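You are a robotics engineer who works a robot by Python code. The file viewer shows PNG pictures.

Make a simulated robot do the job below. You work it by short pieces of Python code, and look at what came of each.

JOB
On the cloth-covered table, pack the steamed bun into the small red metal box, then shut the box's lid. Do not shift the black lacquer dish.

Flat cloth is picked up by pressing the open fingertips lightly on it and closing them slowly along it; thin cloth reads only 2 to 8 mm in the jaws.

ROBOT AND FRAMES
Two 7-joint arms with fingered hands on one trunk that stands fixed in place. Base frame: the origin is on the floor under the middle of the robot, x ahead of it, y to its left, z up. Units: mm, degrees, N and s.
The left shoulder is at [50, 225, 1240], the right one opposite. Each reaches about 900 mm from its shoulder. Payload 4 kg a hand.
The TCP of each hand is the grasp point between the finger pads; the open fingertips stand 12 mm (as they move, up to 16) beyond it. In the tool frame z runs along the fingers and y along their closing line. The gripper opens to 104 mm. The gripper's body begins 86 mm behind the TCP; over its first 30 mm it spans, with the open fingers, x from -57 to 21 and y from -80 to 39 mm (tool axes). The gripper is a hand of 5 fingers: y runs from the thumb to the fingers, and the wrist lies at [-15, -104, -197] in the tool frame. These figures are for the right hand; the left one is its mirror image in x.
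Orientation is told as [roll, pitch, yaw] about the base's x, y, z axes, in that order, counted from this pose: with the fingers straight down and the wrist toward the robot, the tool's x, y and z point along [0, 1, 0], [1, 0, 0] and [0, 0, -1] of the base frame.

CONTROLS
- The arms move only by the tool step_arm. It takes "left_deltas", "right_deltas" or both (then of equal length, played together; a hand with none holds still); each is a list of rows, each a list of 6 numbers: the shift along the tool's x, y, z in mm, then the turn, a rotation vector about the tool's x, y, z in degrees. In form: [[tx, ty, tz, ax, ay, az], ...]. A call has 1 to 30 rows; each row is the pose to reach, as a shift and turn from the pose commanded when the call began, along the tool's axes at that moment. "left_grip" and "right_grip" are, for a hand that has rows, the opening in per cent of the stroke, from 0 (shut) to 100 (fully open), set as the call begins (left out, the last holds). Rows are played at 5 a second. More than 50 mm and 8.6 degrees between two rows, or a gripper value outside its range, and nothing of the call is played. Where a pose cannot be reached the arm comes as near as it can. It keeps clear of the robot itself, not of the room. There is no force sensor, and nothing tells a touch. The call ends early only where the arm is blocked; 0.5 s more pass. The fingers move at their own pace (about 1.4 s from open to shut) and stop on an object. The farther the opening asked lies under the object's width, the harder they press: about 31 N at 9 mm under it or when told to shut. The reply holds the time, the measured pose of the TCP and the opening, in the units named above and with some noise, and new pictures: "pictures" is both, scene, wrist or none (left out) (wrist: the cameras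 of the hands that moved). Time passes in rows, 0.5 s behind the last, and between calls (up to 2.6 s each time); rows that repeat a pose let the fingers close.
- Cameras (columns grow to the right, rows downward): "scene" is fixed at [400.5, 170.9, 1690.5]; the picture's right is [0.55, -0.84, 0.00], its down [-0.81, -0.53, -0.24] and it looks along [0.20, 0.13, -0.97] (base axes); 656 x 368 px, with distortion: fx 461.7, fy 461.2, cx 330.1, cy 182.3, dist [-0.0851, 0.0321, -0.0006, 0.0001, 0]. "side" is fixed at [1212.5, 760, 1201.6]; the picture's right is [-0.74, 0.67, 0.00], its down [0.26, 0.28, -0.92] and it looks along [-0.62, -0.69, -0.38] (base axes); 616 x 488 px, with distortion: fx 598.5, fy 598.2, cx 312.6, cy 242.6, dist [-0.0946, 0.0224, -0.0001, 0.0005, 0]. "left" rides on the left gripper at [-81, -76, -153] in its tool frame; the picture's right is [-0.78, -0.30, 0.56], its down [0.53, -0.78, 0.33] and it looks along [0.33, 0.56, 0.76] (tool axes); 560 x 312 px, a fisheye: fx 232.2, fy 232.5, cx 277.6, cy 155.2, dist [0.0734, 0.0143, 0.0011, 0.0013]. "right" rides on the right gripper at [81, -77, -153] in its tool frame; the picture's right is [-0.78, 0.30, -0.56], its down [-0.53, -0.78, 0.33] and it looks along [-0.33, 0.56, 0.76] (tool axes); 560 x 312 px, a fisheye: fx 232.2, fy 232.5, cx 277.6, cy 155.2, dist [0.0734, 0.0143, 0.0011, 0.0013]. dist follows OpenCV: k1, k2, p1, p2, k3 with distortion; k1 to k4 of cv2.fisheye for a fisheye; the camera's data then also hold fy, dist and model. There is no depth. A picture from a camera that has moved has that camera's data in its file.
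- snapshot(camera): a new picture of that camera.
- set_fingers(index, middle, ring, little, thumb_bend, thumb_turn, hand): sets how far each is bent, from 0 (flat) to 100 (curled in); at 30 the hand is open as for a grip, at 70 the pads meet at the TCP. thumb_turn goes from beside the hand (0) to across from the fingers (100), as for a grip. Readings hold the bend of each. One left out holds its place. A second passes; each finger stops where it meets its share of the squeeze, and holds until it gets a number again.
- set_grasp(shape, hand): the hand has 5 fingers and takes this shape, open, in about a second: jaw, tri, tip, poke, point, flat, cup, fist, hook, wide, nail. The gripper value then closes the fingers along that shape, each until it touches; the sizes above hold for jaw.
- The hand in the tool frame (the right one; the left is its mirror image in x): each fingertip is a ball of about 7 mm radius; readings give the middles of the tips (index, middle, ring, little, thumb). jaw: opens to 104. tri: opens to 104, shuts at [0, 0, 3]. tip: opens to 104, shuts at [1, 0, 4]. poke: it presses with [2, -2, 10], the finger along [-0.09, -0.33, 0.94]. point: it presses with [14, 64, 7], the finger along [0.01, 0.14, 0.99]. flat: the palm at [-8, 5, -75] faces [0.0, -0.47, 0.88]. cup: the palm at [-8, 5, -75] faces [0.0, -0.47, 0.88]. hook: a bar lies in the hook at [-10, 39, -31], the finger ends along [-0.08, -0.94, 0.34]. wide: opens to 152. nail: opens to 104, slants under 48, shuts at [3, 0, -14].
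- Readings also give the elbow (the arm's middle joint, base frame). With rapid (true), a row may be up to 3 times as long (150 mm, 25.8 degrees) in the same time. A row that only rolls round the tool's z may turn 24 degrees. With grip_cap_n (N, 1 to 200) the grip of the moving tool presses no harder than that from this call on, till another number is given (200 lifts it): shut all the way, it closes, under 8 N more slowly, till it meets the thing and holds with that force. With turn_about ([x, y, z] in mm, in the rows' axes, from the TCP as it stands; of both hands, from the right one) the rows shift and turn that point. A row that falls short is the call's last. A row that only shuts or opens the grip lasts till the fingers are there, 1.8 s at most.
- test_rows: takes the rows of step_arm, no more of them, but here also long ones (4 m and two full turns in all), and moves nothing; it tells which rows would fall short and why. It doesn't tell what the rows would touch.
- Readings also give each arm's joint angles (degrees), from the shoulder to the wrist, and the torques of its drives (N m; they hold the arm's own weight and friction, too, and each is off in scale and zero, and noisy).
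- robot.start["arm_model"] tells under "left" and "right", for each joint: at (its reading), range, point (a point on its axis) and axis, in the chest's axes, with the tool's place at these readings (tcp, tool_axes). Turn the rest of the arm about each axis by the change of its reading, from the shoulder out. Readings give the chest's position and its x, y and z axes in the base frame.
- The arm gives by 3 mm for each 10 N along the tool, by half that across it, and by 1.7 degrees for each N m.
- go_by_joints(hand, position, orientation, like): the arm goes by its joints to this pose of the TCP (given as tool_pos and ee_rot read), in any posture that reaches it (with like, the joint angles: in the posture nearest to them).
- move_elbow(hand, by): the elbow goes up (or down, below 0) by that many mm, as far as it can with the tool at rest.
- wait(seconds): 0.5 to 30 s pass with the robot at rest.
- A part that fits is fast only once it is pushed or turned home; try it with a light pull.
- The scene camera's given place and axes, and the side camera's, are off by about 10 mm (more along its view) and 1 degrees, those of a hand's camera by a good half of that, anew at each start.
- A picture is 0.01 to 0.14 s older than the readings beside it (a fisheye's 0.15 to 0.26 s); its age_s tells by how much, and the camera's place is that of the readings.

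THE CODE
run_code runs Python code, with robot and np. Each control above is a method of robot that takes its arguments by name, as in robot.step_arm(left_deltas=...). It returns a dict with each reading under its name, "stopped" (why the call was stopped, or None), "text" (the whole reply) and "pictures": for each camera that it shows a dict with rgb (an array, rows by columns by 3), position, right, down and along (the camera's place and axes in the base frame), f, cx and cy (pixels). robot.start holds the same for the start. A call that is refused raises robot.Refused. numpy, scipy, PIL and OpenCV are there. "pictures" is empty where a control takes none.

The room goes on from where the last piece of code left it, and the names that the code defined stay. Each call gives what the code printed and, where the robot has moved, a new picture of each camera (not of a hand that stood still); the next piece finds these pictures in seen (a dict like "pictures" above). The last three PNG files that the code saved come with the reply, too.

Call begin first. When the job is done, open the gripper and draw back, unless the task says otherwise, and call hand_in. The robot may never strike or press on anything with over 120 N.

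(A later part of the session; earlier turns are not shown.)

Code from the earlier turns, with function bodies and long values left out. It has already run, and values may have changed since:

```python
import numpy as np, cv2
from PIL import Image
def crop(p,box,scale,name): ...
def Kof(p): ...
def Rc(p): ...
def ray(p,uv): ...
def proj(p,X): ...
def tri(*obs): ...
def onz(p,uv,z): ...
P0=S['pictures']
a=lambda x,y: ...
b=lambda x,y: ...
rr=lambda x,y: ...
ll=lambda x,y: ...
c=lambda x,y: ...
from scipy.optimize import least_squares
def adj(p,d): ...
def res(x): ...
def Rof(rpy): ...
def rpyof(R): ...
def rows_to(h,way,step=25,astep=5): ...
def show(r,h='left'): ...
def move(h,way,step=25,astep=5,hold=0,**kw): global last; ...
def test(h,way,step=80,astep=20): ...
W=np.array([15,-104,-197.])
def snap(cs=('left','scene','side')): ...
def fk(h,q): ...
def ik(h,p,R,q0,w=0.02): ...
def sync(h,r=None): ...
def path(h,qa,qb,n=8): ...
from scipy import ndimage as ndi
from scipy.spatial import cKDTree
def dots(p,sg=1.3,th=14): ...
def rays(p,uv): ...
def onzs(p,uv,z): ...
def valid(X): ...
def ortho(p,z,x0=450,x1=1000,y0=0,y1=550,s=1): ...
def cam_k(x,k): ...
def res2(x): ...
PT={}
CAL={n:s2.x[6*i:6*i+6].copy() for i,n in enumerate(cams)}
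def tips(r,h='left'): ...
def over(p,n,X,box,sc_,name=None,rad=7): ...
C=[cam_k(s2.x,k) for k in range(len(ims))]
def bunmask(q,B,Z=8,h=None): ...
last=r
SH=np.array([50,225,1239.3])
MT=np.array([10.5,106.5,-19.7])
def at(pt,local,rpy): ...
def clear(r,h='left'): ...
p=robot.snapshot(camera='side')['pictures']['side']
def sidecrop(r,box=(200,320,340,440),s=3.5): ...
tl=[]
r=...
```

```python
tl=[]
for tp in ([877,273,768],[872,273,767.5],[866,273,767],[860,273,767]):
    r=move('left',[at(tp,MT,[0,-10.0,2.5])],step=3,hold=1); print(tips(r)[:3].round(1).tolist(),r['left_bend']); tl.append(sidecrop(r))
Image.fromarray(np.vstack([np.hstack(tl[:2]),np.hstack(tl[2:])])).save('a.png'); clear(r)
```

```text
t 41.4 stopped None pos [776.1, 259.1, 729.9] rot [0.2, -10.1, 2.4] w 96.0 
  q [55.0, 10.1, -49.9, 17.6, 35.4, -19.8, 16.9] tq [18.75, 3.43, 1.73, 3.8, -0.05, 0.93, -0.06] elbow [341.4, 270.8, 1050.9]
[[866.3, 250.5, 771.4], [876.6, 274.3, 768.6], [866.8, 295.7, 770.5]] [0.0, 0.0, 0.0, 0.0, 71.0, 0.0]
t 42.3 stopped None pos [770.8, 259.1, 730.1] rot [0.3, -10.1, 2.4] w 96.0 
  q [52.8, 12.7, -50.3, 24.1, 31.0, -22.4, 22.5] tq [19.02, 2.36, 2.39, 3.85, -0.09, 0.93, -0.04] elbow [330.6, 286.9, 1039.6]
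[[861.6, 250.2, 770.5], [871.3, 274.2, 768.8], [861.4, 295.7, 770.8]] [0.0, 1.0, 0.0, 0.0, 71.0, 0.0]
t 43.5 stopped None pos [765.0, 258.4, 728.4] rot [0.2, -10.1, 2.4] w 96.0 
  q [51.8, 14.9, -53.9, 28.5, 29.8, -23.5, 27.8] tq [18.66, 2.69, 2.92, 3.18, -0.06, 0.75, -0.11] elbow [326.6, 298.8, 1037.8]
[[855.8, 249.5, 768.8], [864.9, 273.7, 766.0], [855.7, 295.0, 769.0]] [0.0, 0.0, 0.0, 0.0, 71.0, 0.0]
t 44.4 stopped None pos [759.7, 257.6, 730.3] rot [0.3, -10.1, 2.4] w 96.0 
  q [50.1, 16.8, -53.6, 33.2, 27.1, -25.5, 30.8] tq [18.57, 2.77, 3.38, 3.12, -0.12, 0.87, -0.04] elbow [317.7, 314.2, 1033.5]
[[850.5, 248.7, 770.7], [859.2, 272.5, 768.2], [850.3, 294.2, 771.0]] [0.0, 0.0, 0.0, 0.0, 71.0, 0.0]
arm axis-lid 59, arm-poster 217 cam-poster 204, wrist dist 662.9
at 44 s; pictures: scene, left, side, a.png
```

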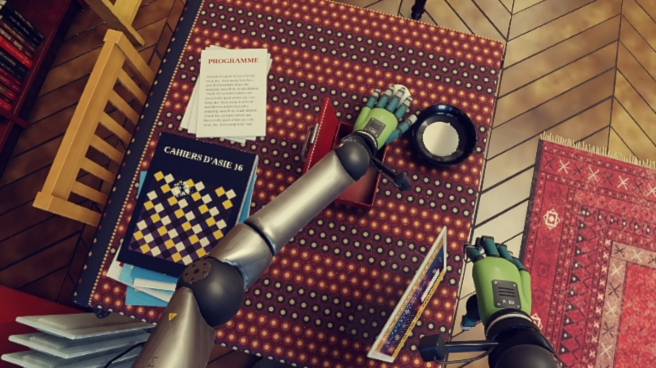

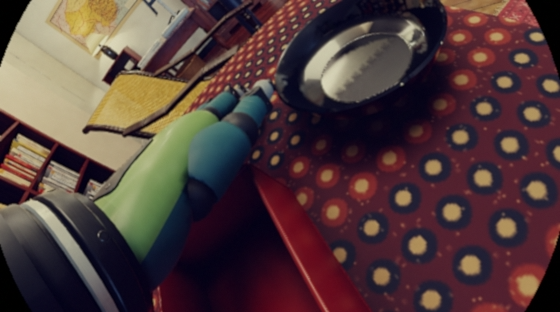

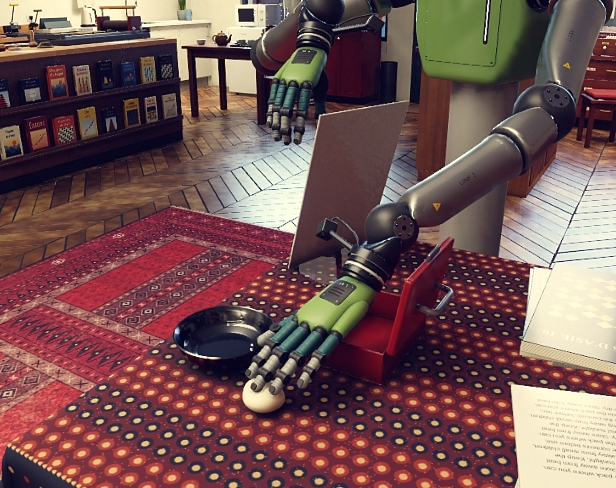

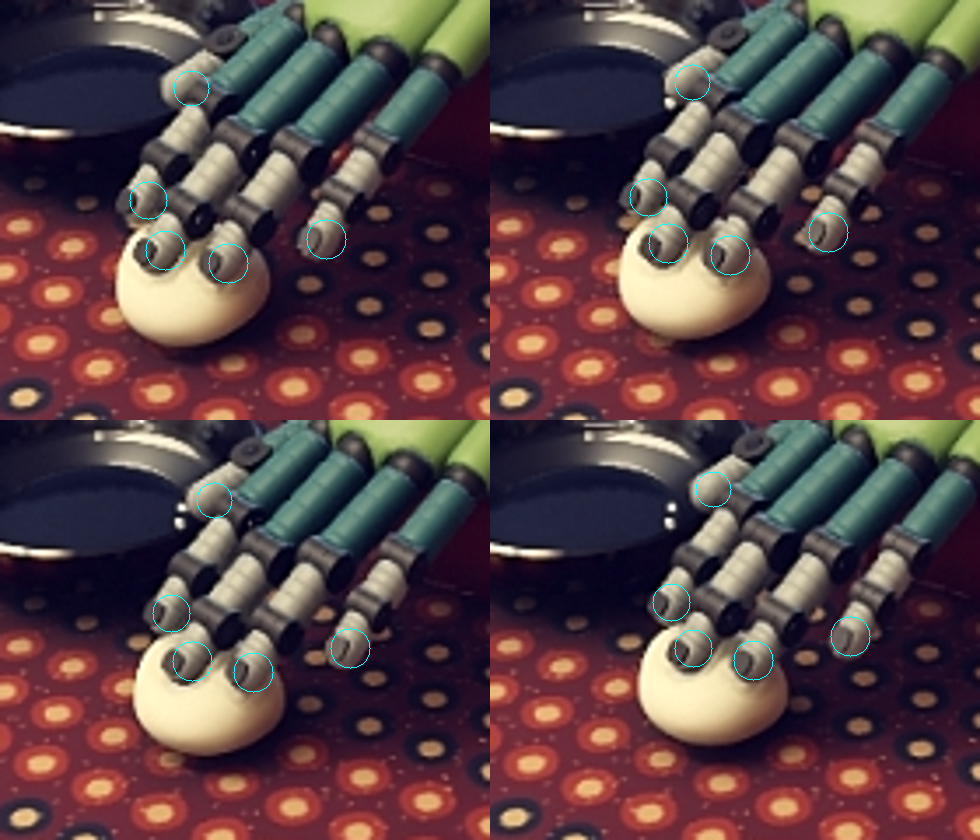

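```python
r=move('left',[at([860,273,777],MT,[0,-9,2.5])],step=2.5,hold=1)
r=move('left',[at([860,273,860],MT,[0,-4,2.5])],step=15,hold=1); clear(r)
v=snap()
def bunloc(v,guess,cs=('left','side'),z=753.5):
    o=[];tl=[]
    for n in cs:
        q=adj(v[n],CAL[n]); im,(x0,y0,Z)=bunmask(q,np.array(guess,float)); f=im.astype(float)
        m=(f[...,1]>0.68*f[...,0])&(f[...,1]>55)
        m=ndi.binary_opening(m,iterations=int(im.shape[0]/10)); lab,_=ndi.label(m); m=lab==lab[im.shape[0]//2,im.shape[1]//2]
        cy,cx=ndi.center_of_mass(m); uv=((cx+.5)/Z-.5+x0,(cy+.5)/Z-.5+y0); o.append((q,uv)); print(n,onz(q,uv,z))
        im[m^ndi.binary_erosion(m,iterations=2)]=(0,255,0); tl.append(cv2.resize(im,(400,400),interpolation=cv2.INTER_AREA))
    Image.fromarray(np.hstack(tl)).save('bun.png'); X=tri(*o); print('tri',*X); return X[0]
B=bunloc(v,[853,276,753])
```

```text
t 45.9 stopped None pos [758.6, 258.0, 740.7] rot [0.0, -9.0, 2.5] w 96.0 
  q [50.5, 18.0, -53.4, 36.1, 28.4, -28.7, 30.1] tq [18.95, 3.17, 3.38, 3.92, -0.24, 0.93, 0.08] elbow [317.6, 317.5, 1032.1]
t 47.8 stopped None pos [756.7, 256.9, 832.6] rot [-0.1, -3.9, 2.5] w 96.0 
  q [54.8, 24.8, -53.3, 52.3, 34.6, -47.6, 29.2] tq [19.02, 4.16, 5.69, 3.89, -0.34, 0.82, -0.01] elbow [325.4, 357.0, 1065.7]
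arm axis-lid 112, arm-poster 195 cam-poster 139, wrist dist 627.9
left [858.3 272.4 753.5]
side [859.7 272.3 753.5]
tri [859.1 272.2 753. ] [0.5 0.5]
at 48 s; pictures: scene, left, side, bun.png
```

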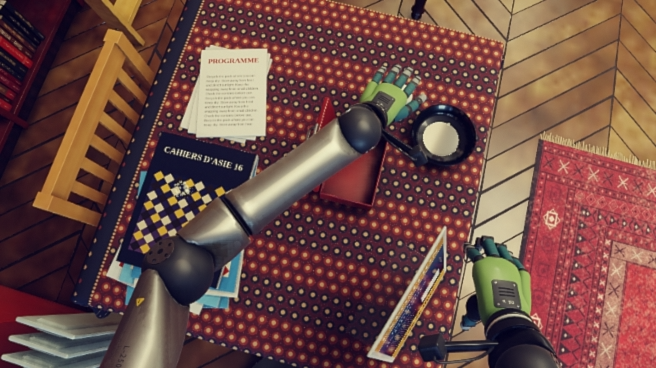

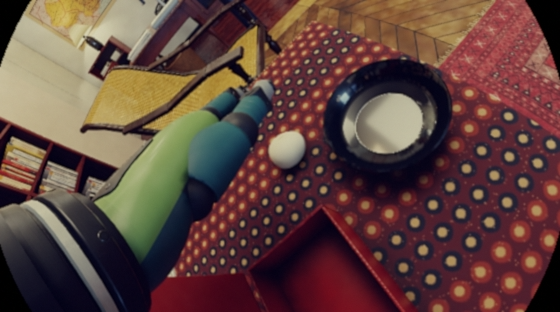

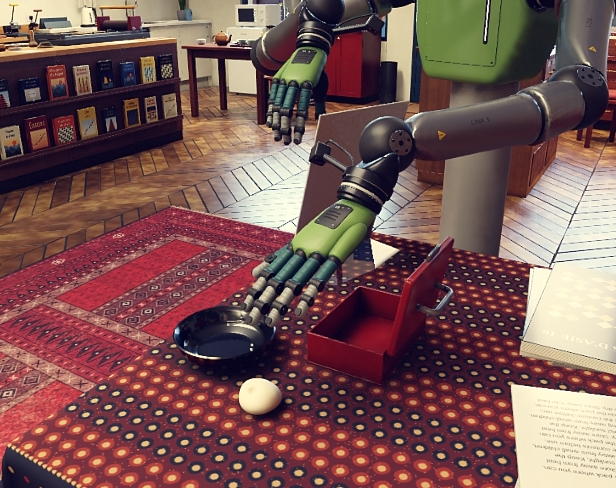

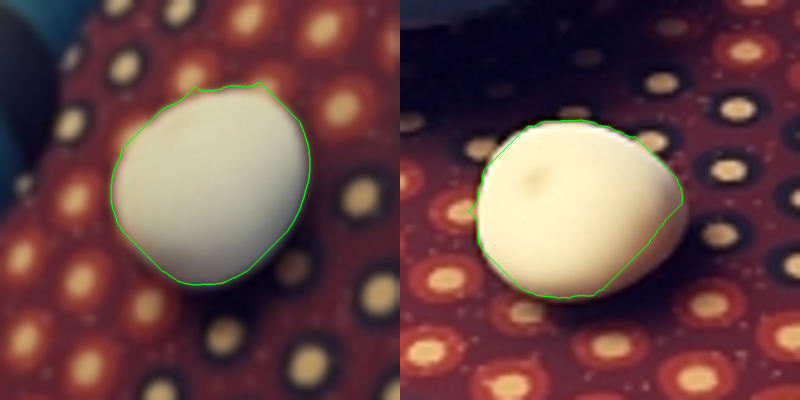

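```python
def cmp(n,p,box,s,name):
    A=Image.fromarray(P0[n]['rgb']).crop(box);Bm=Image.fromarray(p['rgb']).crop(box)
    sz=(int(A.width*s),int(A.height*s)); A=np.array(A.resize(sz,Image.BICUBIC));Bm=np.array(Bm.resize(sz,Image.BICUBIC))
    d=np.clip(128+2*(Bm.astype(int)-A),0,255).astype(np.uint8); Image.fromarray(np.vstack([Bm,d])).save(name)
cmp('side',v['side'],(160,230,470,430),3,'a.png')
# dish rim circle fit
e_side=[b(52,505),b(465,478),b(290,383),b(220,599),b(130,415),b(400,550)]
e_sc=[a(655,420),a(980,440),a(815,272),a(830,578)]
def rimres(x):
    th=np.linspace(0,2*np.pi,720); X=np.c_[x[0]+x[3]*np.cos(th),x[1]+x[3]*np.sin(th),np.full(720,x[2])]
    return np.r_[cKDTree(proj(C[1],X)).query(e_side)[0],cKDTree(proj(C[0],X)).query(e_sc)[0]]
q=least_squares(rimres,[820,147,768,70],diff_step=1e-3); print(q.x,q.fun); DISH=q.x
```

```text
[820.6 147.4 773.1  70. ] [0.3 0.6 0.3 1.  0.2 1.2 0.1 0.2 0.4 0.3]
at 48 s; pictures: a.png
```

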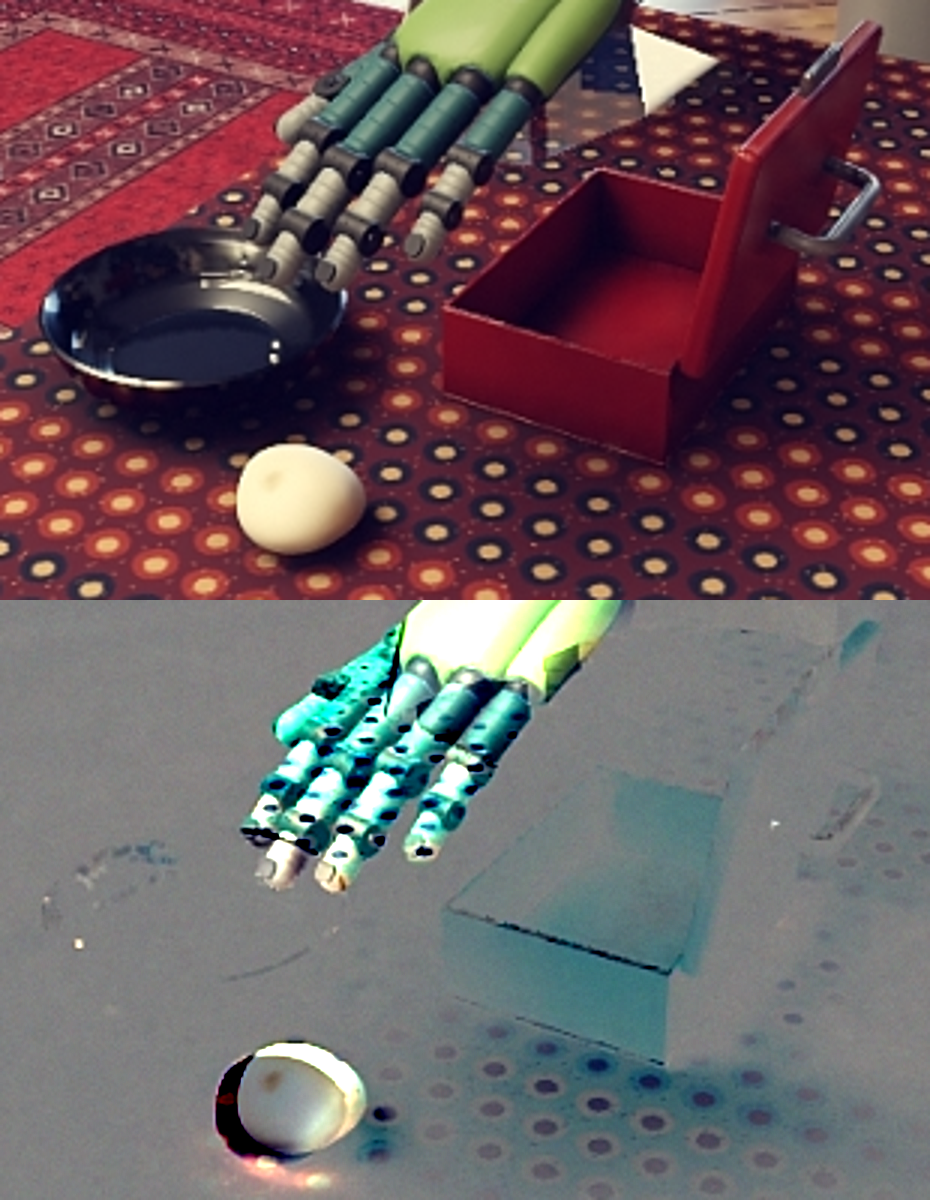

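```python
for tb,tt in ((100,0),(100,30),(60,25),(30,25)):
    r=robot.set_fingers(index=8,middle=8,ring=8,little=0,thumb_bend=tb,thumb_turn=tt,hand='left'); last=r
    t=np.array(r['left_fingertips']); print(tb,tt,r['left_bend'],t.tolist(),np.linalg.norm(t-W,axis=1))
```

```text
100 0 [7.0, 8.0, 8.0, 0.0, 99.0, 4.0] [[-9.4, 88.4, -15.3], [11.4, 97.1, -9.9], [31.6, 89.1, -13.8], [55.4, 75.9, -36.8], [-39.6, 43.7, -53.0]] [265.8 274.7 266.7 244.3 213.4]
100 30 [7.0, 8.0, 8.0, 0.0, 99.0, 14.0] [[-9.4, 88.4, -15.3], [11.4, 97.1, -9.9], [31.6, 89.1, -13.8], [55.4, 75.9, -36.8], [-37.5, 40.2, -44.0]] [265.8 274.7 266.7 244.3 216.7]
60 25 [7.0, 8.0, 8.0, 0.0, 39.0, 25.0] [[-9.4, 88.4, -15.3], [11.4, 97.1, -9.9], [31.6, 89.1, -13.8], [55.4, 75.9, -36.8], [-83.8, -9.5, -37.7]] [265.8 274.7 266.7 244.3 209.9]
30 25 [7.0, 8.0, 8.0, 0.0, 30.0, 24.0] [[-9.4, 88.4, -15.3], [11.4, 97.1, -9.9], [31.6, 89.1, -13.8], [55.4, 75.9, -36.8], [-96.2, -44.1, -48.2]] [265.8 274.7 266.7 244.3 195.2]
at 53 s; pictures: scene, left, side
```

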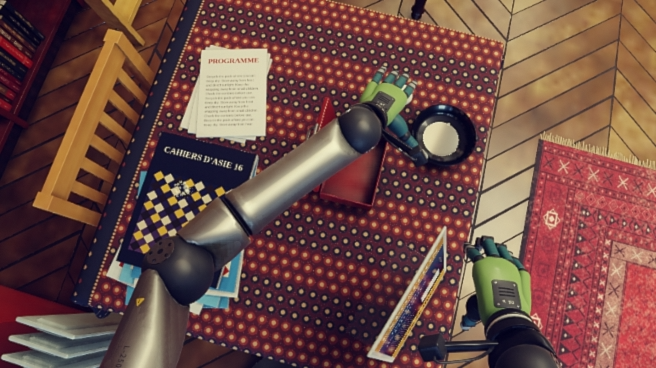

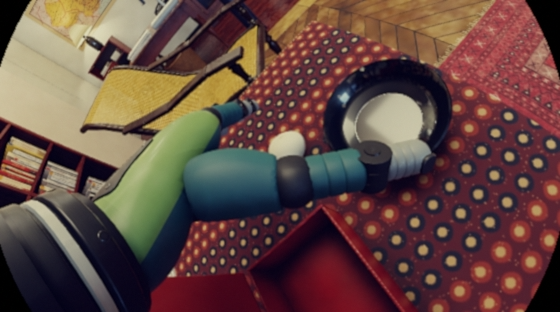

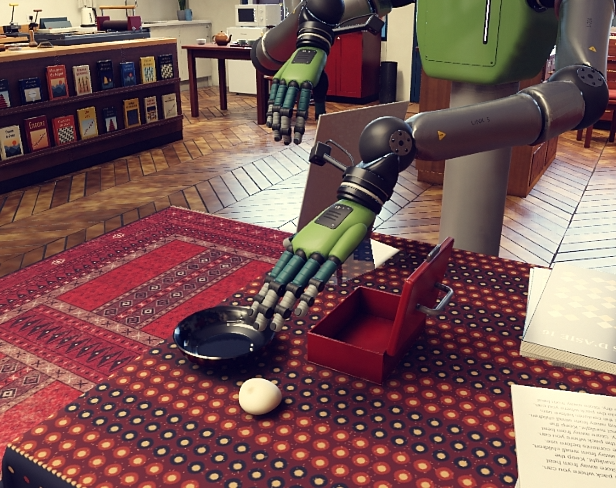

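```python
r=robot.set_fingers(index=8,middle=8,ring=8,little=0,thumb_bend=100,thumb_turn=0,hand='left'); r=robot.wait(seconds=0.6); last=r
print(r['left_bend'],r['left_fingertips']); MT=np.array(r['left_fingertips'][1])
move('left',[at([880,273,830],MT,[0,-9,2.5]),at([883,273,795],MT,[0,-11,2.5])],step=12,hold=1)
tl=[]
for tp,pt in (([883,273,778],-12),([881,273,772],-12),([877,273,768],-10),([871,273,765],-7)):
    r=move('left',[at(tp,MT,[0,pt,2.5])],step=4,hold=1); print(tips(r).round(1).tolist(),r['left_bend']); tl.append(sidecrop(r))
Image.fromarray(np.vstack([np.hstack(tl[:2]),np.hstack(tl[2:])])).save('a.png'); clear(r)
```

```text
[7.0, 8.0, 8.0, 0.0, 98.0, 6.0] [[-9.4, 88.4, -15.3], [11.4, 97.1, -9.9], [31.6, 89.1, -13.8], [55.4, 75.9, -36.8], [-39.2, 43.1, -51.5]]
t 56.5 stopped None pos [790.0, 258.8, 766.7] rot [0.1, -10.8, 2.2] w 51.4 
  q [55.7, 14.0, -52.9, 26.4, 33.6, -25.3, 23.0] tq [19.76, 3.31, 2.8, 4.09, -0.29, 1.01, 0.01] elbow [340.2, 293.1, 1055.3]
t 57.7 stopped None pos [790.7, 257.3, 748.5] rot [0.0, -11.9, 2.3] w 51.4 
  q [57.1, 9.6, -52.1, 15.7, 38.1, -18.4, 16.3] tq [20.47, 2.23, 2.13, 3.98, -0.12, 1.09, -0.04] elbow [349.5, 265.9, 1059.7]
[[874.4, 251.3, 781.7], [883.1, 272.4, 778.2], [873.7, 292.3, 780.4], [855.1, 315.3, 800.2], [822.9, 218.4, 810.2]] [7.0, 8.0, 8.0, 0.0, 100.0, 5.0]
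t 58.5 stopped None pos [788.1, 258.0, 741.4] rot [0.1, -11.9, 2.4] w 51.6 
  q [56.9, 9.0, -51.8, 14.3, 38.7, -17.3, 15.3] tq [19.81, 2.28, 1.3, 3.87, -0.16, 0.96, 0.09] elbow [345.6, 265.9, 1056.8]
[[871.8, 252.1, 774.6], [880.5, 273.3, 771.1], [871.0, 293.1, 773.3], [852.4, 316.1, 793.2], [820.4, 219.0, 803.1]] [7.0, 8.0, 8.0, 0.0, 100.0, 5.0]
t 59.2 stopped None pos [784.3, 257.7, 740.2] rot [-0.1, -9.9, 2.5] w 51.1 
  q [57.0, 9.5, -51.6, 15.4, 39.6, -20.0, 14.4] tq [19.59, 2.44, 1.89, 4.16, -0.01, 0.93, -0.07] elbow [348.1, 264.7, 1062.4]
[[869.1, 252.0, 770.5], [877.7, 273.2, 766.6], [868.2, 293.0, 769.1], [850.3, 316.1, 789.4], [818.8, 219.1, 800.9]] [7.0, 8.0, 8.0, 0.0, 98.0, 5.0]
t 60.0 stopped None pos [777.9, 257.8, 741.7] rot [0.2, -7.2, 2.5] w 51.2 
  q [56.5, 11.0, -52.0, 19.6, 38.6, -25.2, 16.2] tq [19.77, 2.51, 2.08, 3.54, -0.17, 0.77, 0.06] elbow [346.6, 275.9, 1059.4]
[[864.0, 252.1, 767.9], [872.4, 273.3, 763.7], [863.1, 293.1, 766.7], [846.1, 316.1, 787.9], [815.2, 219.0, 800.6]] [7.0, 8.0, 8.0, 0.0, 100.0, 5.0]
arm axis-lid 84, arm-poster 192 cam-poster 200, wrist dist 676.7
at 60 s; pictures: scene, left, side, a.png
```

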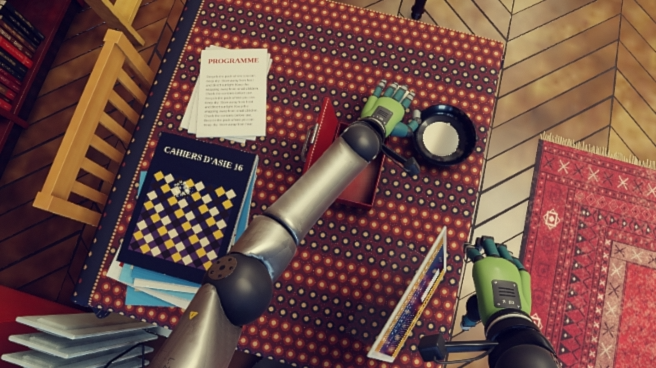

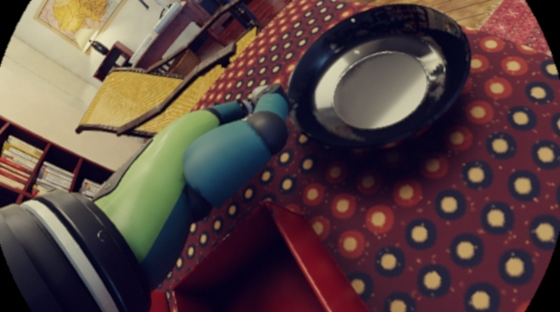

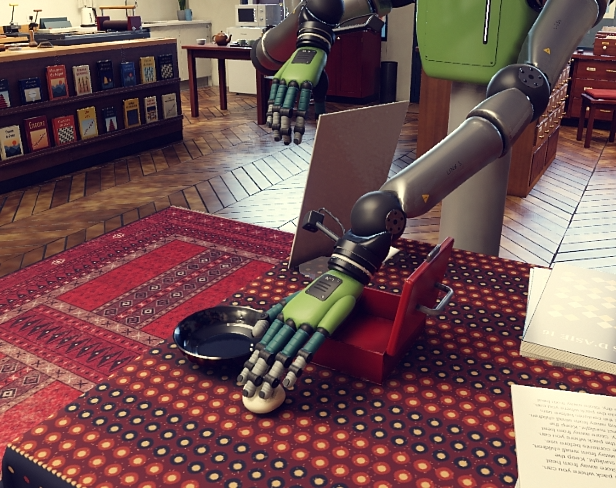

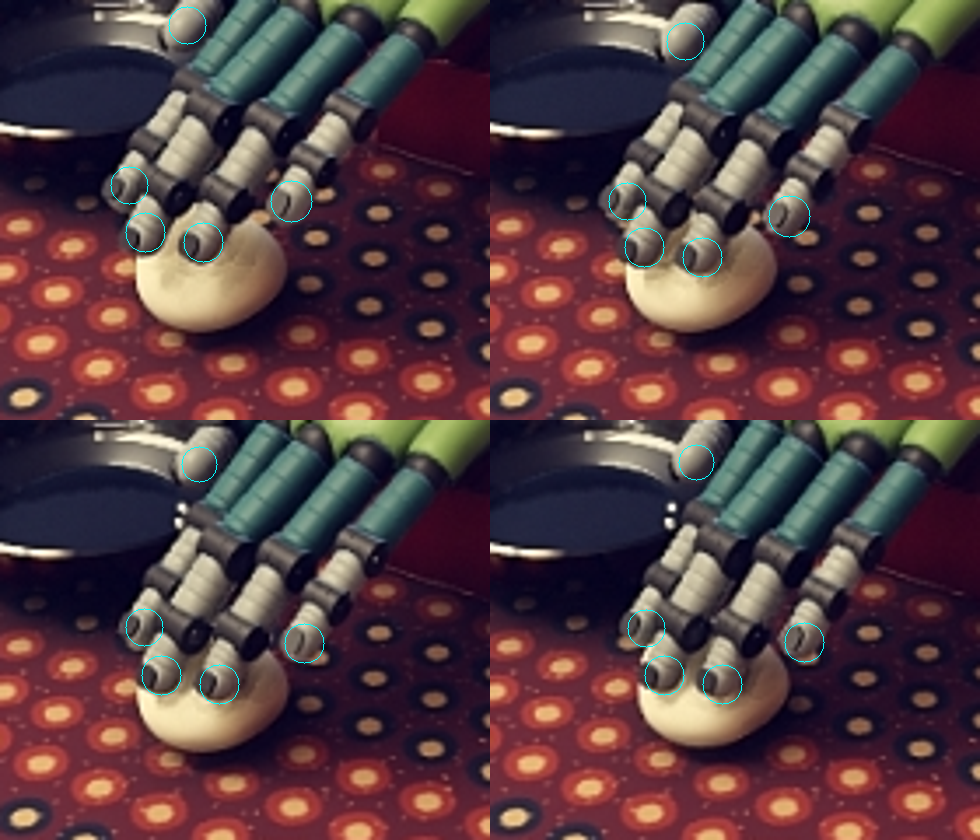

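```python
tl=[]
for tp,pt in (([865,273,764.5],-4),([858,273,764.5],-1),([851,273,764.5],2),([844,273,764.5],4)):
    r=move('left',[at(tp,MT,[0,pt,2.5])],step=4,astep=1.5,hold=1); print(tips(r)[:3].round(1).tolist(),r['left_bend']); tl.append(sidecrop(r,(215,310,355,430)))
Image.fromarray(np.vstack([np.hstack(tl[:2]),np.hstack(tl[2:])])).save('a.png'); clear(r)
```

```text
t 60.9 stopped None pos [770.2, 256.7, 747.5] rot [-0.2, -4.3, 2.3] w 51.2 
  q [56.1, 12.7, -51.9, 23.7, 38.9, -30.2, 16.9] tq [19.42, 2.74, 2.37, 3.72, -0.02, 0.78, -0.08] elbow [341.5, 287.0, 1058.2]
[[857.5, 250.9, 769.4], [865.8, 272.0, 764.6], [856.7, 291.8, 767.8]] [7.0, 8.0, 8.0, 0.0, 98.0, 5.0]
t 61.8 stopped None pos [762.3, 256.6, 753.3] rot [0.1, -1.3, 2.3] w 51.1 
  q [56.2, 13.9, -51.8, 26.6, 39.5, -35.1, 16.8] tq [19.35, 3.0, 2.91, 3.77, -0.08, 0.78, -0.02] elbow [341.4, 296.3, 1060.9]
[[850.6, 250.7, 770.6], [858.6, 271.9, 765.4], [849.7, 291.7, 769.2]] [7.0, 8.0, 8.0, 0.0, 98.0, 5.0]
t 62.7 stopped None pos [755.4, 257.2, 757.8] rot [0.1, 1.9, 2.3] w 51.1 
  q [56.7, 14.3, -51.6, 27.7, 40.7, -39.8, 15.8] tq [19.93, 3.26, 2.47, 4.02, -0.18, 0.63, -0.03] elbow [343.9, 295.1, 1062.2]
[[844.6, 251.3, 770.1], [852.2, 272.5, 764.5], [843.6, 292.3, 768.7]] [7.0, 8.0, 8.0, 0.0, 100.0, 5.0]
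t 63.4 stopped None pos [748.2, 257.3, 760.9] rot [0.0, 3.9, 2.3] w 51.1 
  q [56.5, 15.3, -51.4, 30.2, 41.1, -42.9, 16.1] tq [20.02, 2.66, 3.35, 3.8, -0.03, 0.64, -0.05] elbow [343.7, 303.2, 1059.1]
[[837.7, 251.5, 770.2], [845.2, 272.6, 764.2], [836.7, 292.5, 768.6]] [7.0, 8.0, 8.0, 0.0, 97.0, 5.0]
arm axis-lid 96, arm-poster 200 cam-poster 178, wrist dist 666.8
at 63 s; pictures: scene, left, side, a.png
```

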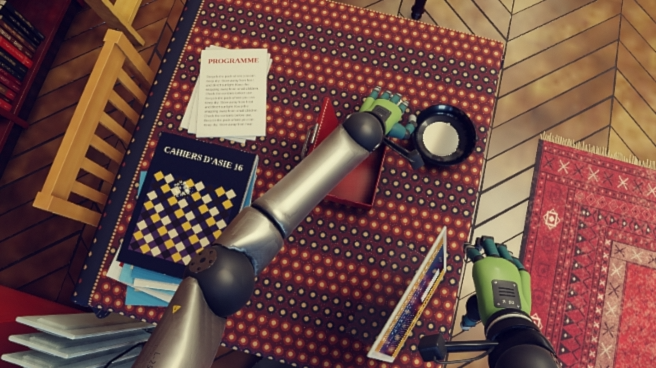

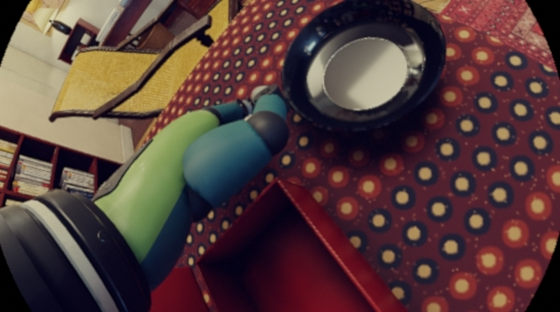

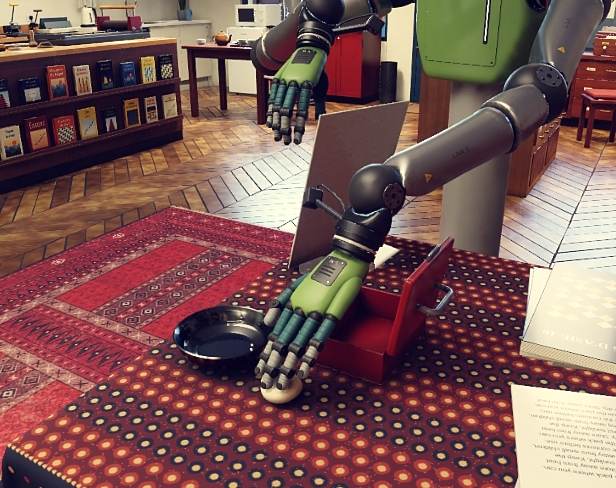

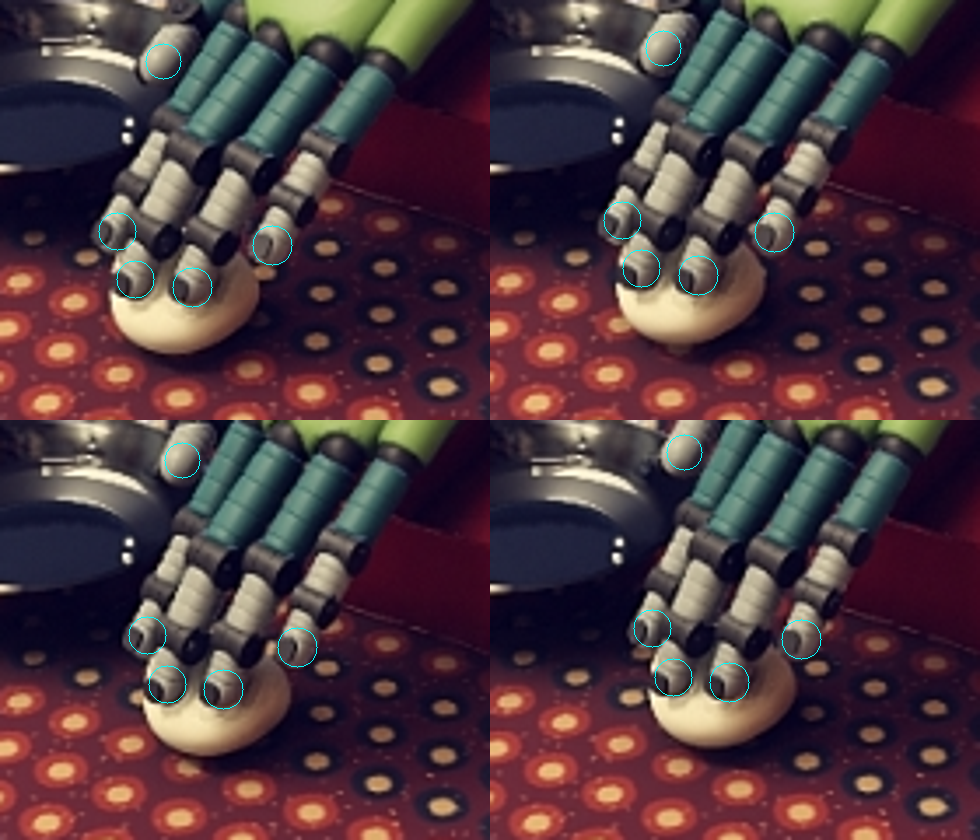

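```python
tl=[]
for tp,pt in (([838,277,764.5],5),([832,281,764.5],6)):
    r=move('left',[at(tp,MT,[0,pt,2.5])],step=4,astep=1.5,hold=1); print(tips(r)[:3].round(1).tolist(),r['left_bend']); tl.append(sidecrop(r,(215,310,355,430)))
Image.fromarray(np.hstack(tl[:2])).save('a.png'); clear(r)
r=move('left',[at([834,281,776],MT,[0,6,2.5])],step=3,hold=1)
r=move('left',[at([870,281,870],MT,[0,-3,2.5])],step=15,hold=1); clear(r)
r=robot.set_grasp(shape='jaw',hand='left')
r=robot.set_fingers(index=25,middle=25,ring=25,little=25,thumb_bend=72,thumb_turn=100,hand='left')
v=snap(); last=v['r']; print(last['left_bend'],last['left_fingertips'])
B=bunloc(v,[820,283,753])
```

```text
t 64.3 stopped None pos [741.1, 261.3, 761.4] rot [-0.1, 4.7, 2.4] w 51.1 
  q [55.6, 17.0, -51.3, 33.3, 41.2, -44.9, 16.9] tq [19.73, 3.05, 3.18, 3.26, -0.09, 0.8, -0.02] elbow [338.5, 311.9, 1058.6]
[[830.8, 255.7, 769.4], [838.1, 276.8, 763.3], [829.6, 296.7, 767.8]] [7.0, 8.0, 8.0, 0.0, 99.0, 5.0]
t 65.2 stopped None pos [734.4, 264.8, 765.5] rot [0.3, 5.9, 2.5] w 51.2 
  q [55.3, 18.1, -51.3, 35.5, 41.2, -47.1, 17.3] tq [19.59, 3.15, 3.52, 3.71, -0.1, 0.8, -0.08] elbow [336.3, 317.4, 1059.4]
[[824.2, 259.2, 771.6], [831.4, 280.4, 765.4], [823.0, 300.2, 770.2]] [7.0, 8.0, 8.0, 0.0, 100.0, 5.0]
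arm axis-lid 88, arm-poster 208 cam-poster 175, wrist dist 659.6
t 66.3 stopped None pos [734.5, 264.9, 776.5] rot [0.2, 6.0, 2.5] w 51.2 
  q [55.6, 18.9, -51.1, 37.5, 41.0, -48.8, 17.9] tq [18.65, 3.97, 3.94, 3.73, -0.2, 0.73, 0.02] elbow [333.3, 321.3, 1057.8]
t 68.1 stopped None pos [774.6, 266.4, 854.5] rot [0.2, -3.0, 2.4] w 51.3 
  q [58.6, 22.7, -51.9, 46.6, 37.7, -48.8, 23.7] tq [20.48, 2.85, 4.46, 3.56, -0.25, 0.95, -0.02] elbow [337.2, 348.0, 1078.0]
arm axis-lid 123, arm-poster 207 cam-poster 151, wrist dist 640.2
[26.0, 25.0, 25.0, 25.0, 73.0, 100.0] [[-6.7, 64.2, 0.7], [11.1, 68.2, 0.7], [28.0, 66.3, -2.1], [43.9, 60.5, -22.0], [-1.5, -4.4, 1.3]]
left [815.  279.1 753.5]
side [815.3 275.7 753.5]
tri [815.5 277.9 754.6] [1.2 1.2]
at 71 s; pictures: scene, left, side, a.png, bun.png
```

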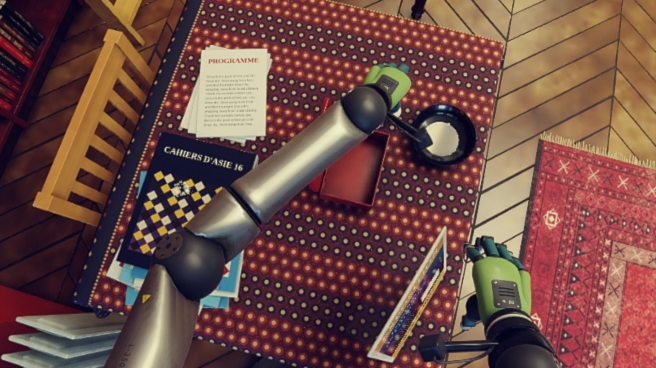

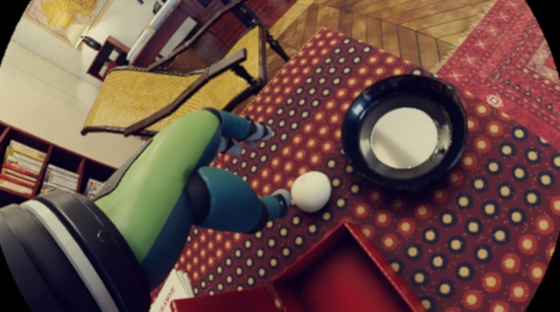

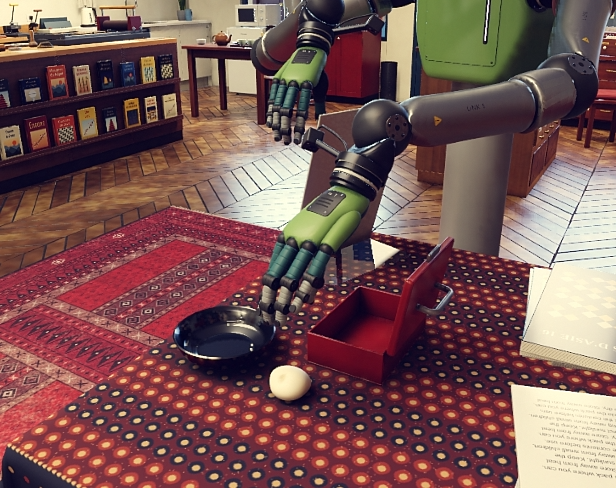

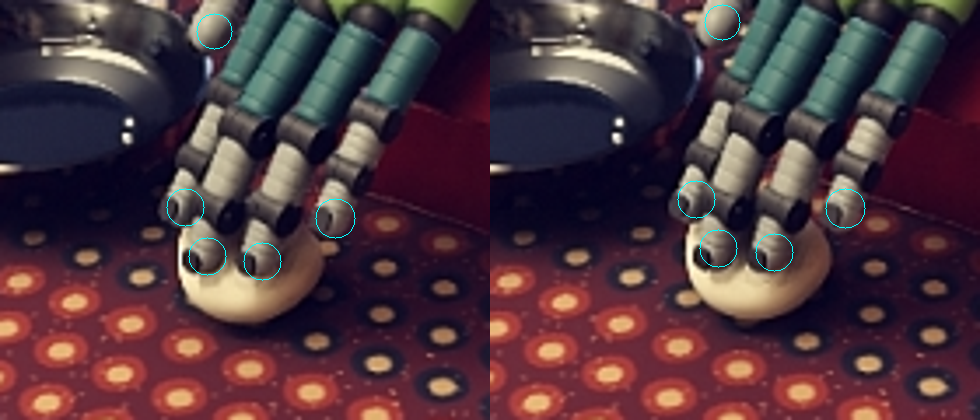

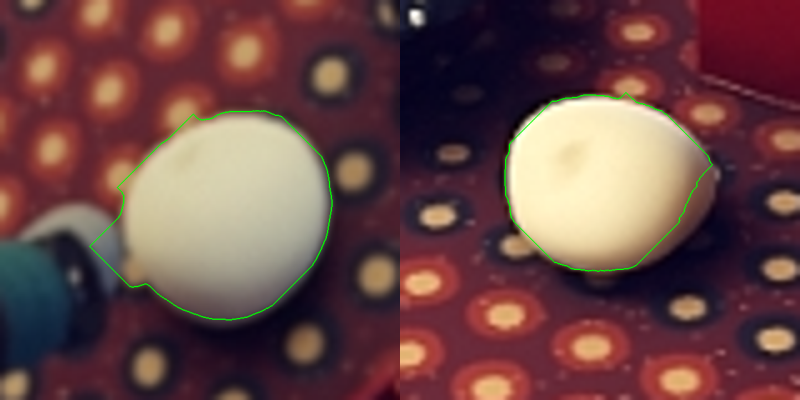

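```python
pr=robot.snapshot(camera='right')['pictures']['right']
T=tips(last); print(proj(adj(pr,CAL['right']),T))
over(pr,'right',T,(150,0,290,90),8,'a.png')
over(v['left'],'left',T,(160,90,380,260),5,'b.png')
over(v['side'],'side',T,(240,160,400,340),5,'c.png');
```

```text
[[259.1  22.7]
 [255.5  16.6]
 [251.   10.4]
 [249.1  -1. ]
 [234.8  26.6]]
at 71 s; pictures: a.png, b.png, c.png
```

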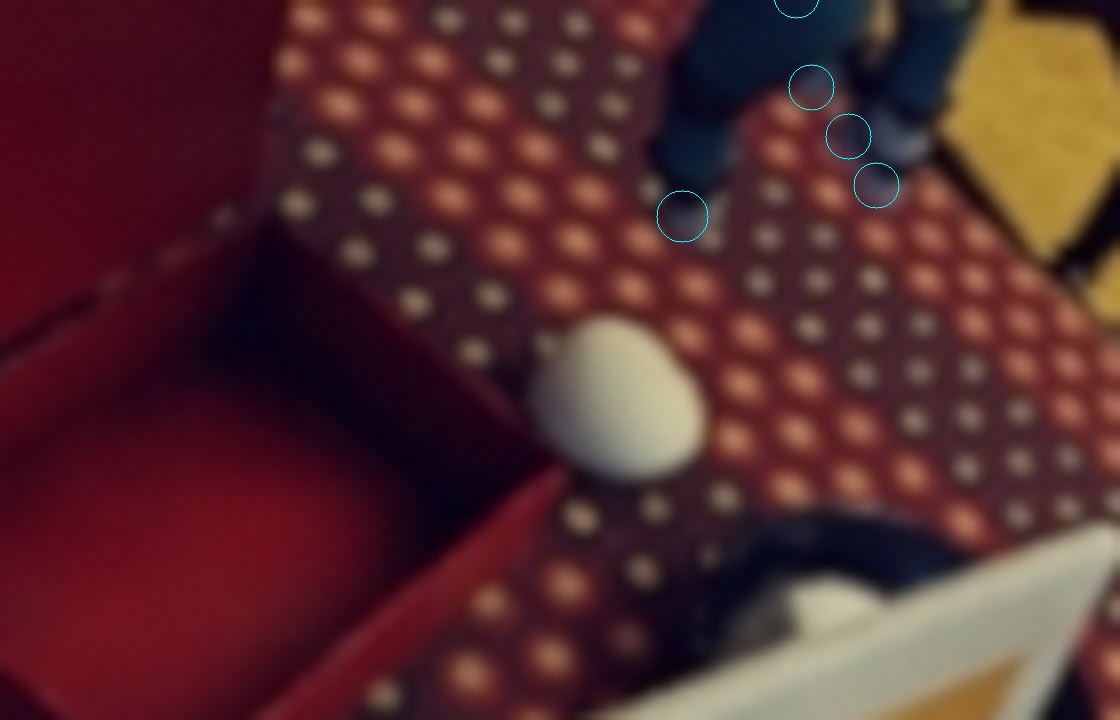

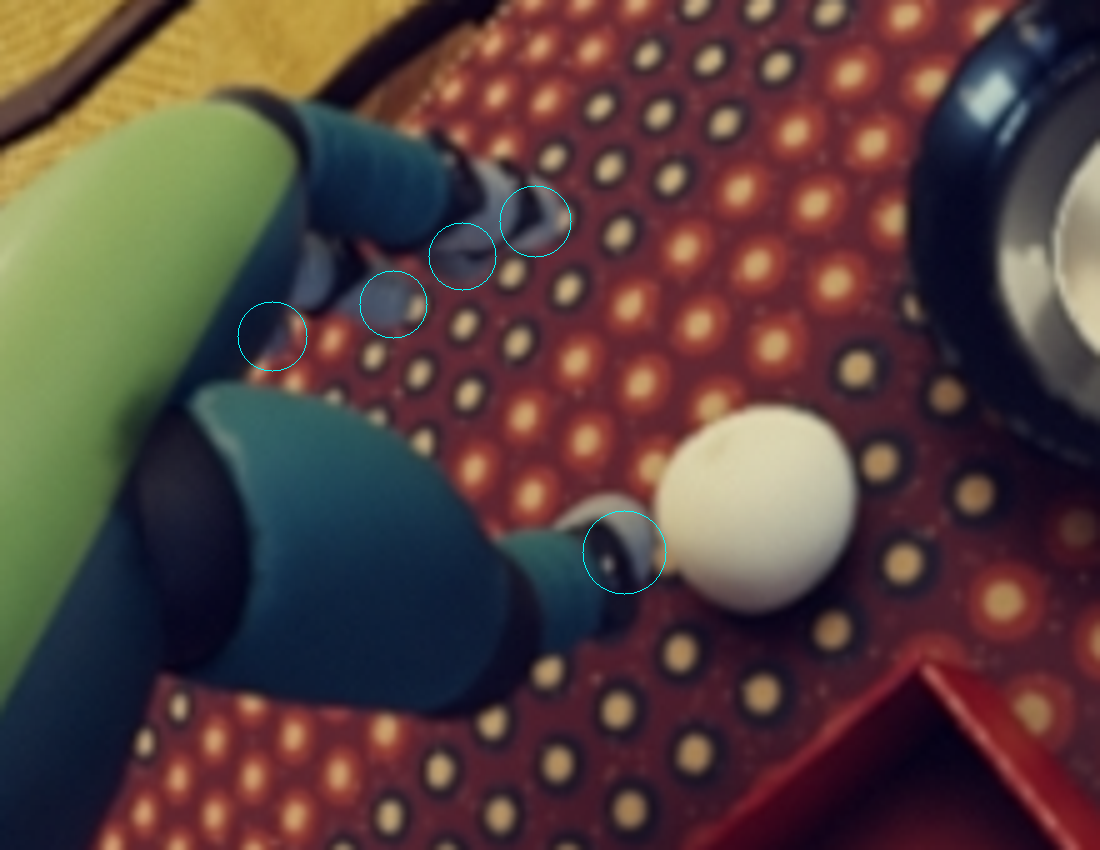

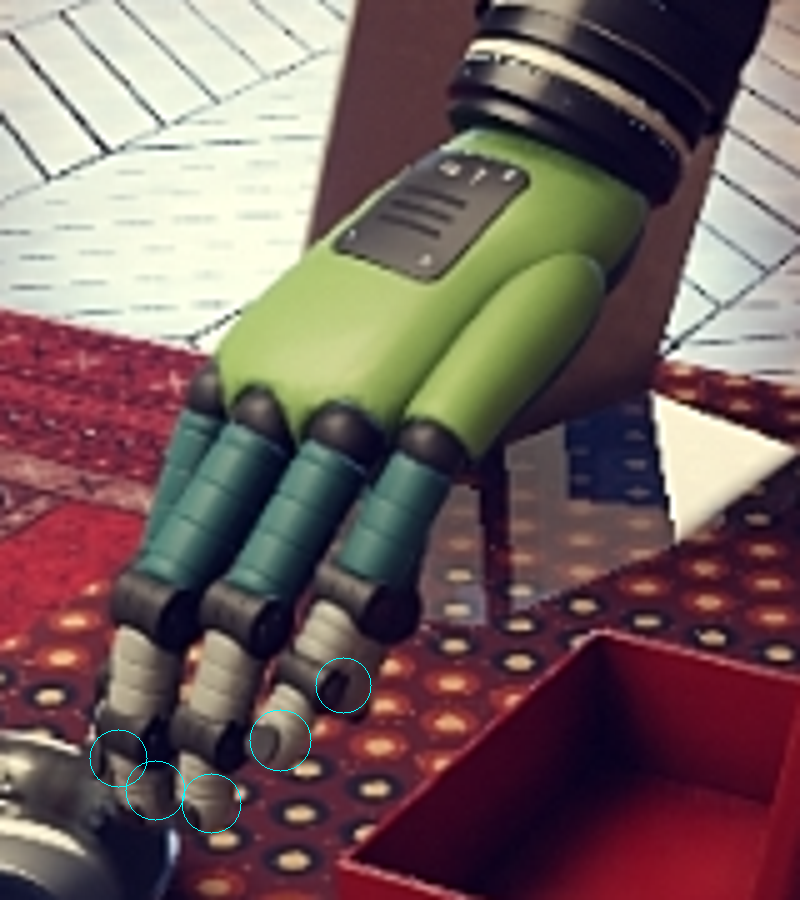

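```python
ql=adj(v['left'],CAL['left']); Pt,Rt=np.array(last['left_tool_pos']),Rof(last['left_ee_rot'])
def tray(uv):
    o,d=ray(ql,uv); return Rt.T@(o-Pt),Rt.T@d
def hit(uv,c,L):
    o,d=tray(uv); bb=d@(c-o); h=np.linalg.norm(c-o)**2-bb**2; return o+d*(bb-np.sqrt(max(L*L-h,0)))
tt=np.array(last['left_fingertips'][4])
for L in (20,25):
    ip=hit((277.5,204.5),tt,L); mp=hit((253.5,213.5),ip,32); cm=hit((196,197),mp,38); print(ip,mp,cm, [np.linalg.norm(x-tray((0,0))[0]) for x in (ip,mp,cm)])
    print(over(pr,'right',Pt+np.array([ip,mp,cm])@Rt.T,(190,0,290,60),8,'a%d.png'%L,rad=10).shape)
TH=np.vstack([np.linspace(tt,ip,6),np.linspace(ip,mp,8),np.linspace(mp,cm,8)]); THr=np.r_[np.full(6,9),np.full(8,10.5),np.full(8,14)]
wall=np.array([p_+(np.array([0,0,-dz])) for p_ in np.linspace(PT['far front'],PT['far hinge'],60) for dz in range(0,46,3)])
lidf=np.linspace(PT['far hinge'],PT['lid far top'],30); lidt=np.linspace(PT['lid far top'],PT['lid near top'],30)
dd=lambda A,B:np.linalg.norm(A[:,None]-B[None],axis=2).min(1)
GC=np.array([2,29,2.])
for yaw in (0,8,16):
  for pit in (-4,-7,-10,-13):
    p,o=at([815,278.5,754.5],GC,[0,pit,yaw]); R=Rof(o)
    X=p+TH@R.T
    print(yaw,pit,'wrist',round(np.linalg.norm(p+R@W-SH),1),'thumb-wall',round((dd(X,wall)-THr).min(),1),'thumb tip',X[0],'mid',p+R@[11,62,3])
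```

```text
[ -3.9 -12.9 -16.6] [ -2.5 -23.9 -46.7] [  5.4 -16.6 -83.1] [np.float64(171.51227064974228), np.float64(144.48668133187738), np.float64(127.6236373284493)]
(480, 800, 3)
[ -6.3 -14.8 -20.9] [ -5.5 -25.9 -50.9] [ -0.6 -20.8 -88.3] [np.float64(166.2725551477062), np.float64(138.87913012918122), np.float64(118.69660301015975)]
(480, 800, 3)
0 -4 wrist 688.7 thumb-wall 9.3 thumb tip [781.6 275.  752.9] mid [848.  287.5 755.8]
0 -7 wrist 683.4 thumb-wall 5.4 thumb tip [781.8 275.  751.1] mid [847.9 287.5 757.5]
0 -10 wrist 679.0 thumb-wall 1.4 thumb tip [782.  275.  749.4] mid [847.7 287.5 759.2]
0 -13 wrist 675.4 thumb-wall -2.5 thumb tip [782.3 275.  747.7] mid [847.4 287.5 760.9]
8 -4 wrist 686.6 thumb-wall 8.7 thumb tip [782.4 270.4 752.9] mid [846.4 292.  755.8]
8 -7 wrist 681.4 thumb-wall 4.8 thumb tip [782.6 270.4 751.1] mid [846.3 292.  757.5]
8 -10 wrist 677.0 thumb-wall 0.8 thumb tip [782.8 270.4 749.4] mid [846.1 292.  759.2]
8 -13 wrist 673.4 thumb-wall -3.2 thumb tip [783.1 270.5 747.7] mid [845.8 291.9 760.9]
16 -4 wrist 687.8 thumb-wall 8.8 thumb tip [783.9 265.9 752.9] mid [844.2 296.2 755.8]
16 -7 wrist 682.8 thumb-wall 4.9 thumb tip [784.  266.  751.1] mid [844.1 296.2 757.5]
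16 -10 wrist 678.6 thumb-wall 0.9 thumb tip [784.2 266.  749.4] mid [843.9 296.2 759.2]
16 -13 wrist 675.2 thumb-wall -3.1 thumb tip [784.5 266.1 747.7] mid [843.6 296.1 760.9]
at 71 s; pictures: a20.png, a25.png
```

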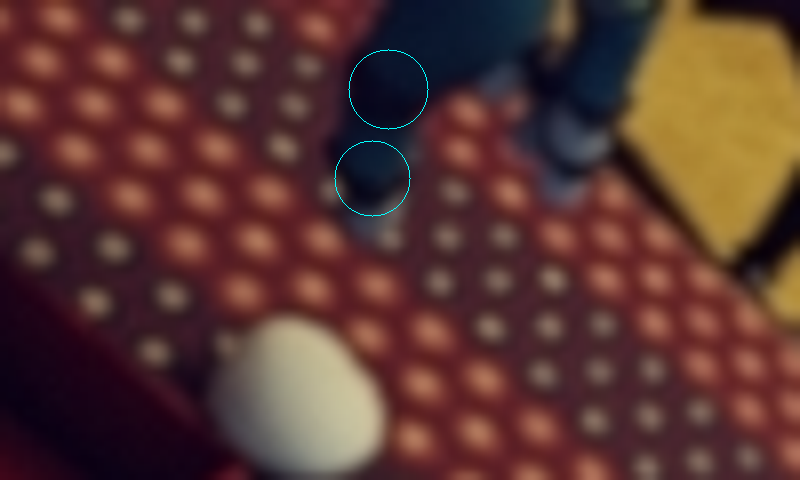

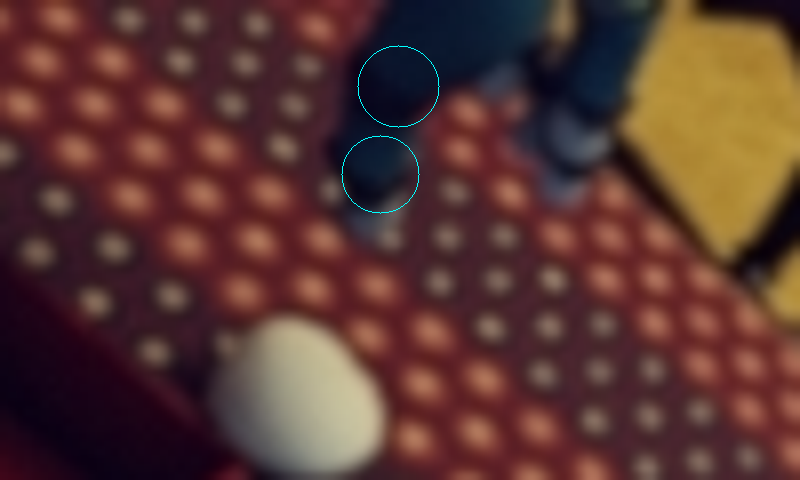

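```python
r=robot.set_fingers(index=15,middle=15,ring=15,little=15,hand='left'); last=r; print(r['left_bend'],r['left_fingertips'])
TT=np.array(r['left_fingertips'][4]); GO=[0,-7,8]
p,o=at([815,278.5,756.3],[1,29.5,2],GO); GP=p; TP=p+Rof(o)@TT; print('thumb goal',TP,np.linalg.norm(p+Rof(o)@W-SH))
test('left',[(GP+[-6,0,50],GO),(GP+[-4,0,22],GO),(GP,GO)])
r=move('left',[(GP+[-6,0,50],GO),(GP+[-4,0,22],GO)],step=10,hold=2); clear(r); print(tips(r))
v=snap()
over(v['left'],'left',tips(r),(160,70,400,280),4.5,'a.png'); over(v['side'],'side',tips(r),(240,290,380,420),7,'b.png')
pr=robot.snapshot(camera='right')['pictures']['right']; over(pr,'right',tips(r),(170,0,290,90),8,'c.png');
```

```text
[14.0, 15.0, 16.0, 18.0, 79.0, 100.0] [[-8.9, 78.5, -8.4], [11.1, 83.7, -3.0], [29.0, 80.4, -9.0], [46.3, 65.2, -25.5], [-1.5, -4.4, 1.3]]
thumb goal [781.9 271.3 752.9] 680.128498685641
every row is in reach
left fingertips at the last pose, as now bent (base frame): [[864.0, 275.0, 772.0], [867.0, 296.0, 768.0], [859.0, 313.0, 773.0], [840.0, 329.0, 787.0], [782.0, 272.0, 752.0]]
t 74.3 stopped None pos [782.2, 273.1, 775.6] rot [0.1, -7.2, 8.0] w 67.2 
  q [55.7, 15.9, -51.7, 31.0, 28.6, -33.9, 30.9] tq [19.96, 2.47, 3.27, 4.23, -0.24, 0.99, 0.01] elbow [339.1, 305.5, 1057.0]
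arm axis-lid 90, arm-poster 204 cam-poster 190, wrist dist 665.8
[[861.  275.  793.5]
 [862.5 295.6 789.1]
 [856.  312.7 794.7]
 [836.6 329.4 808.1]
 [780.3 271.4 774.4]]
at 75 s; pictures: scene, left, side, a.png, b.png, c.png
```

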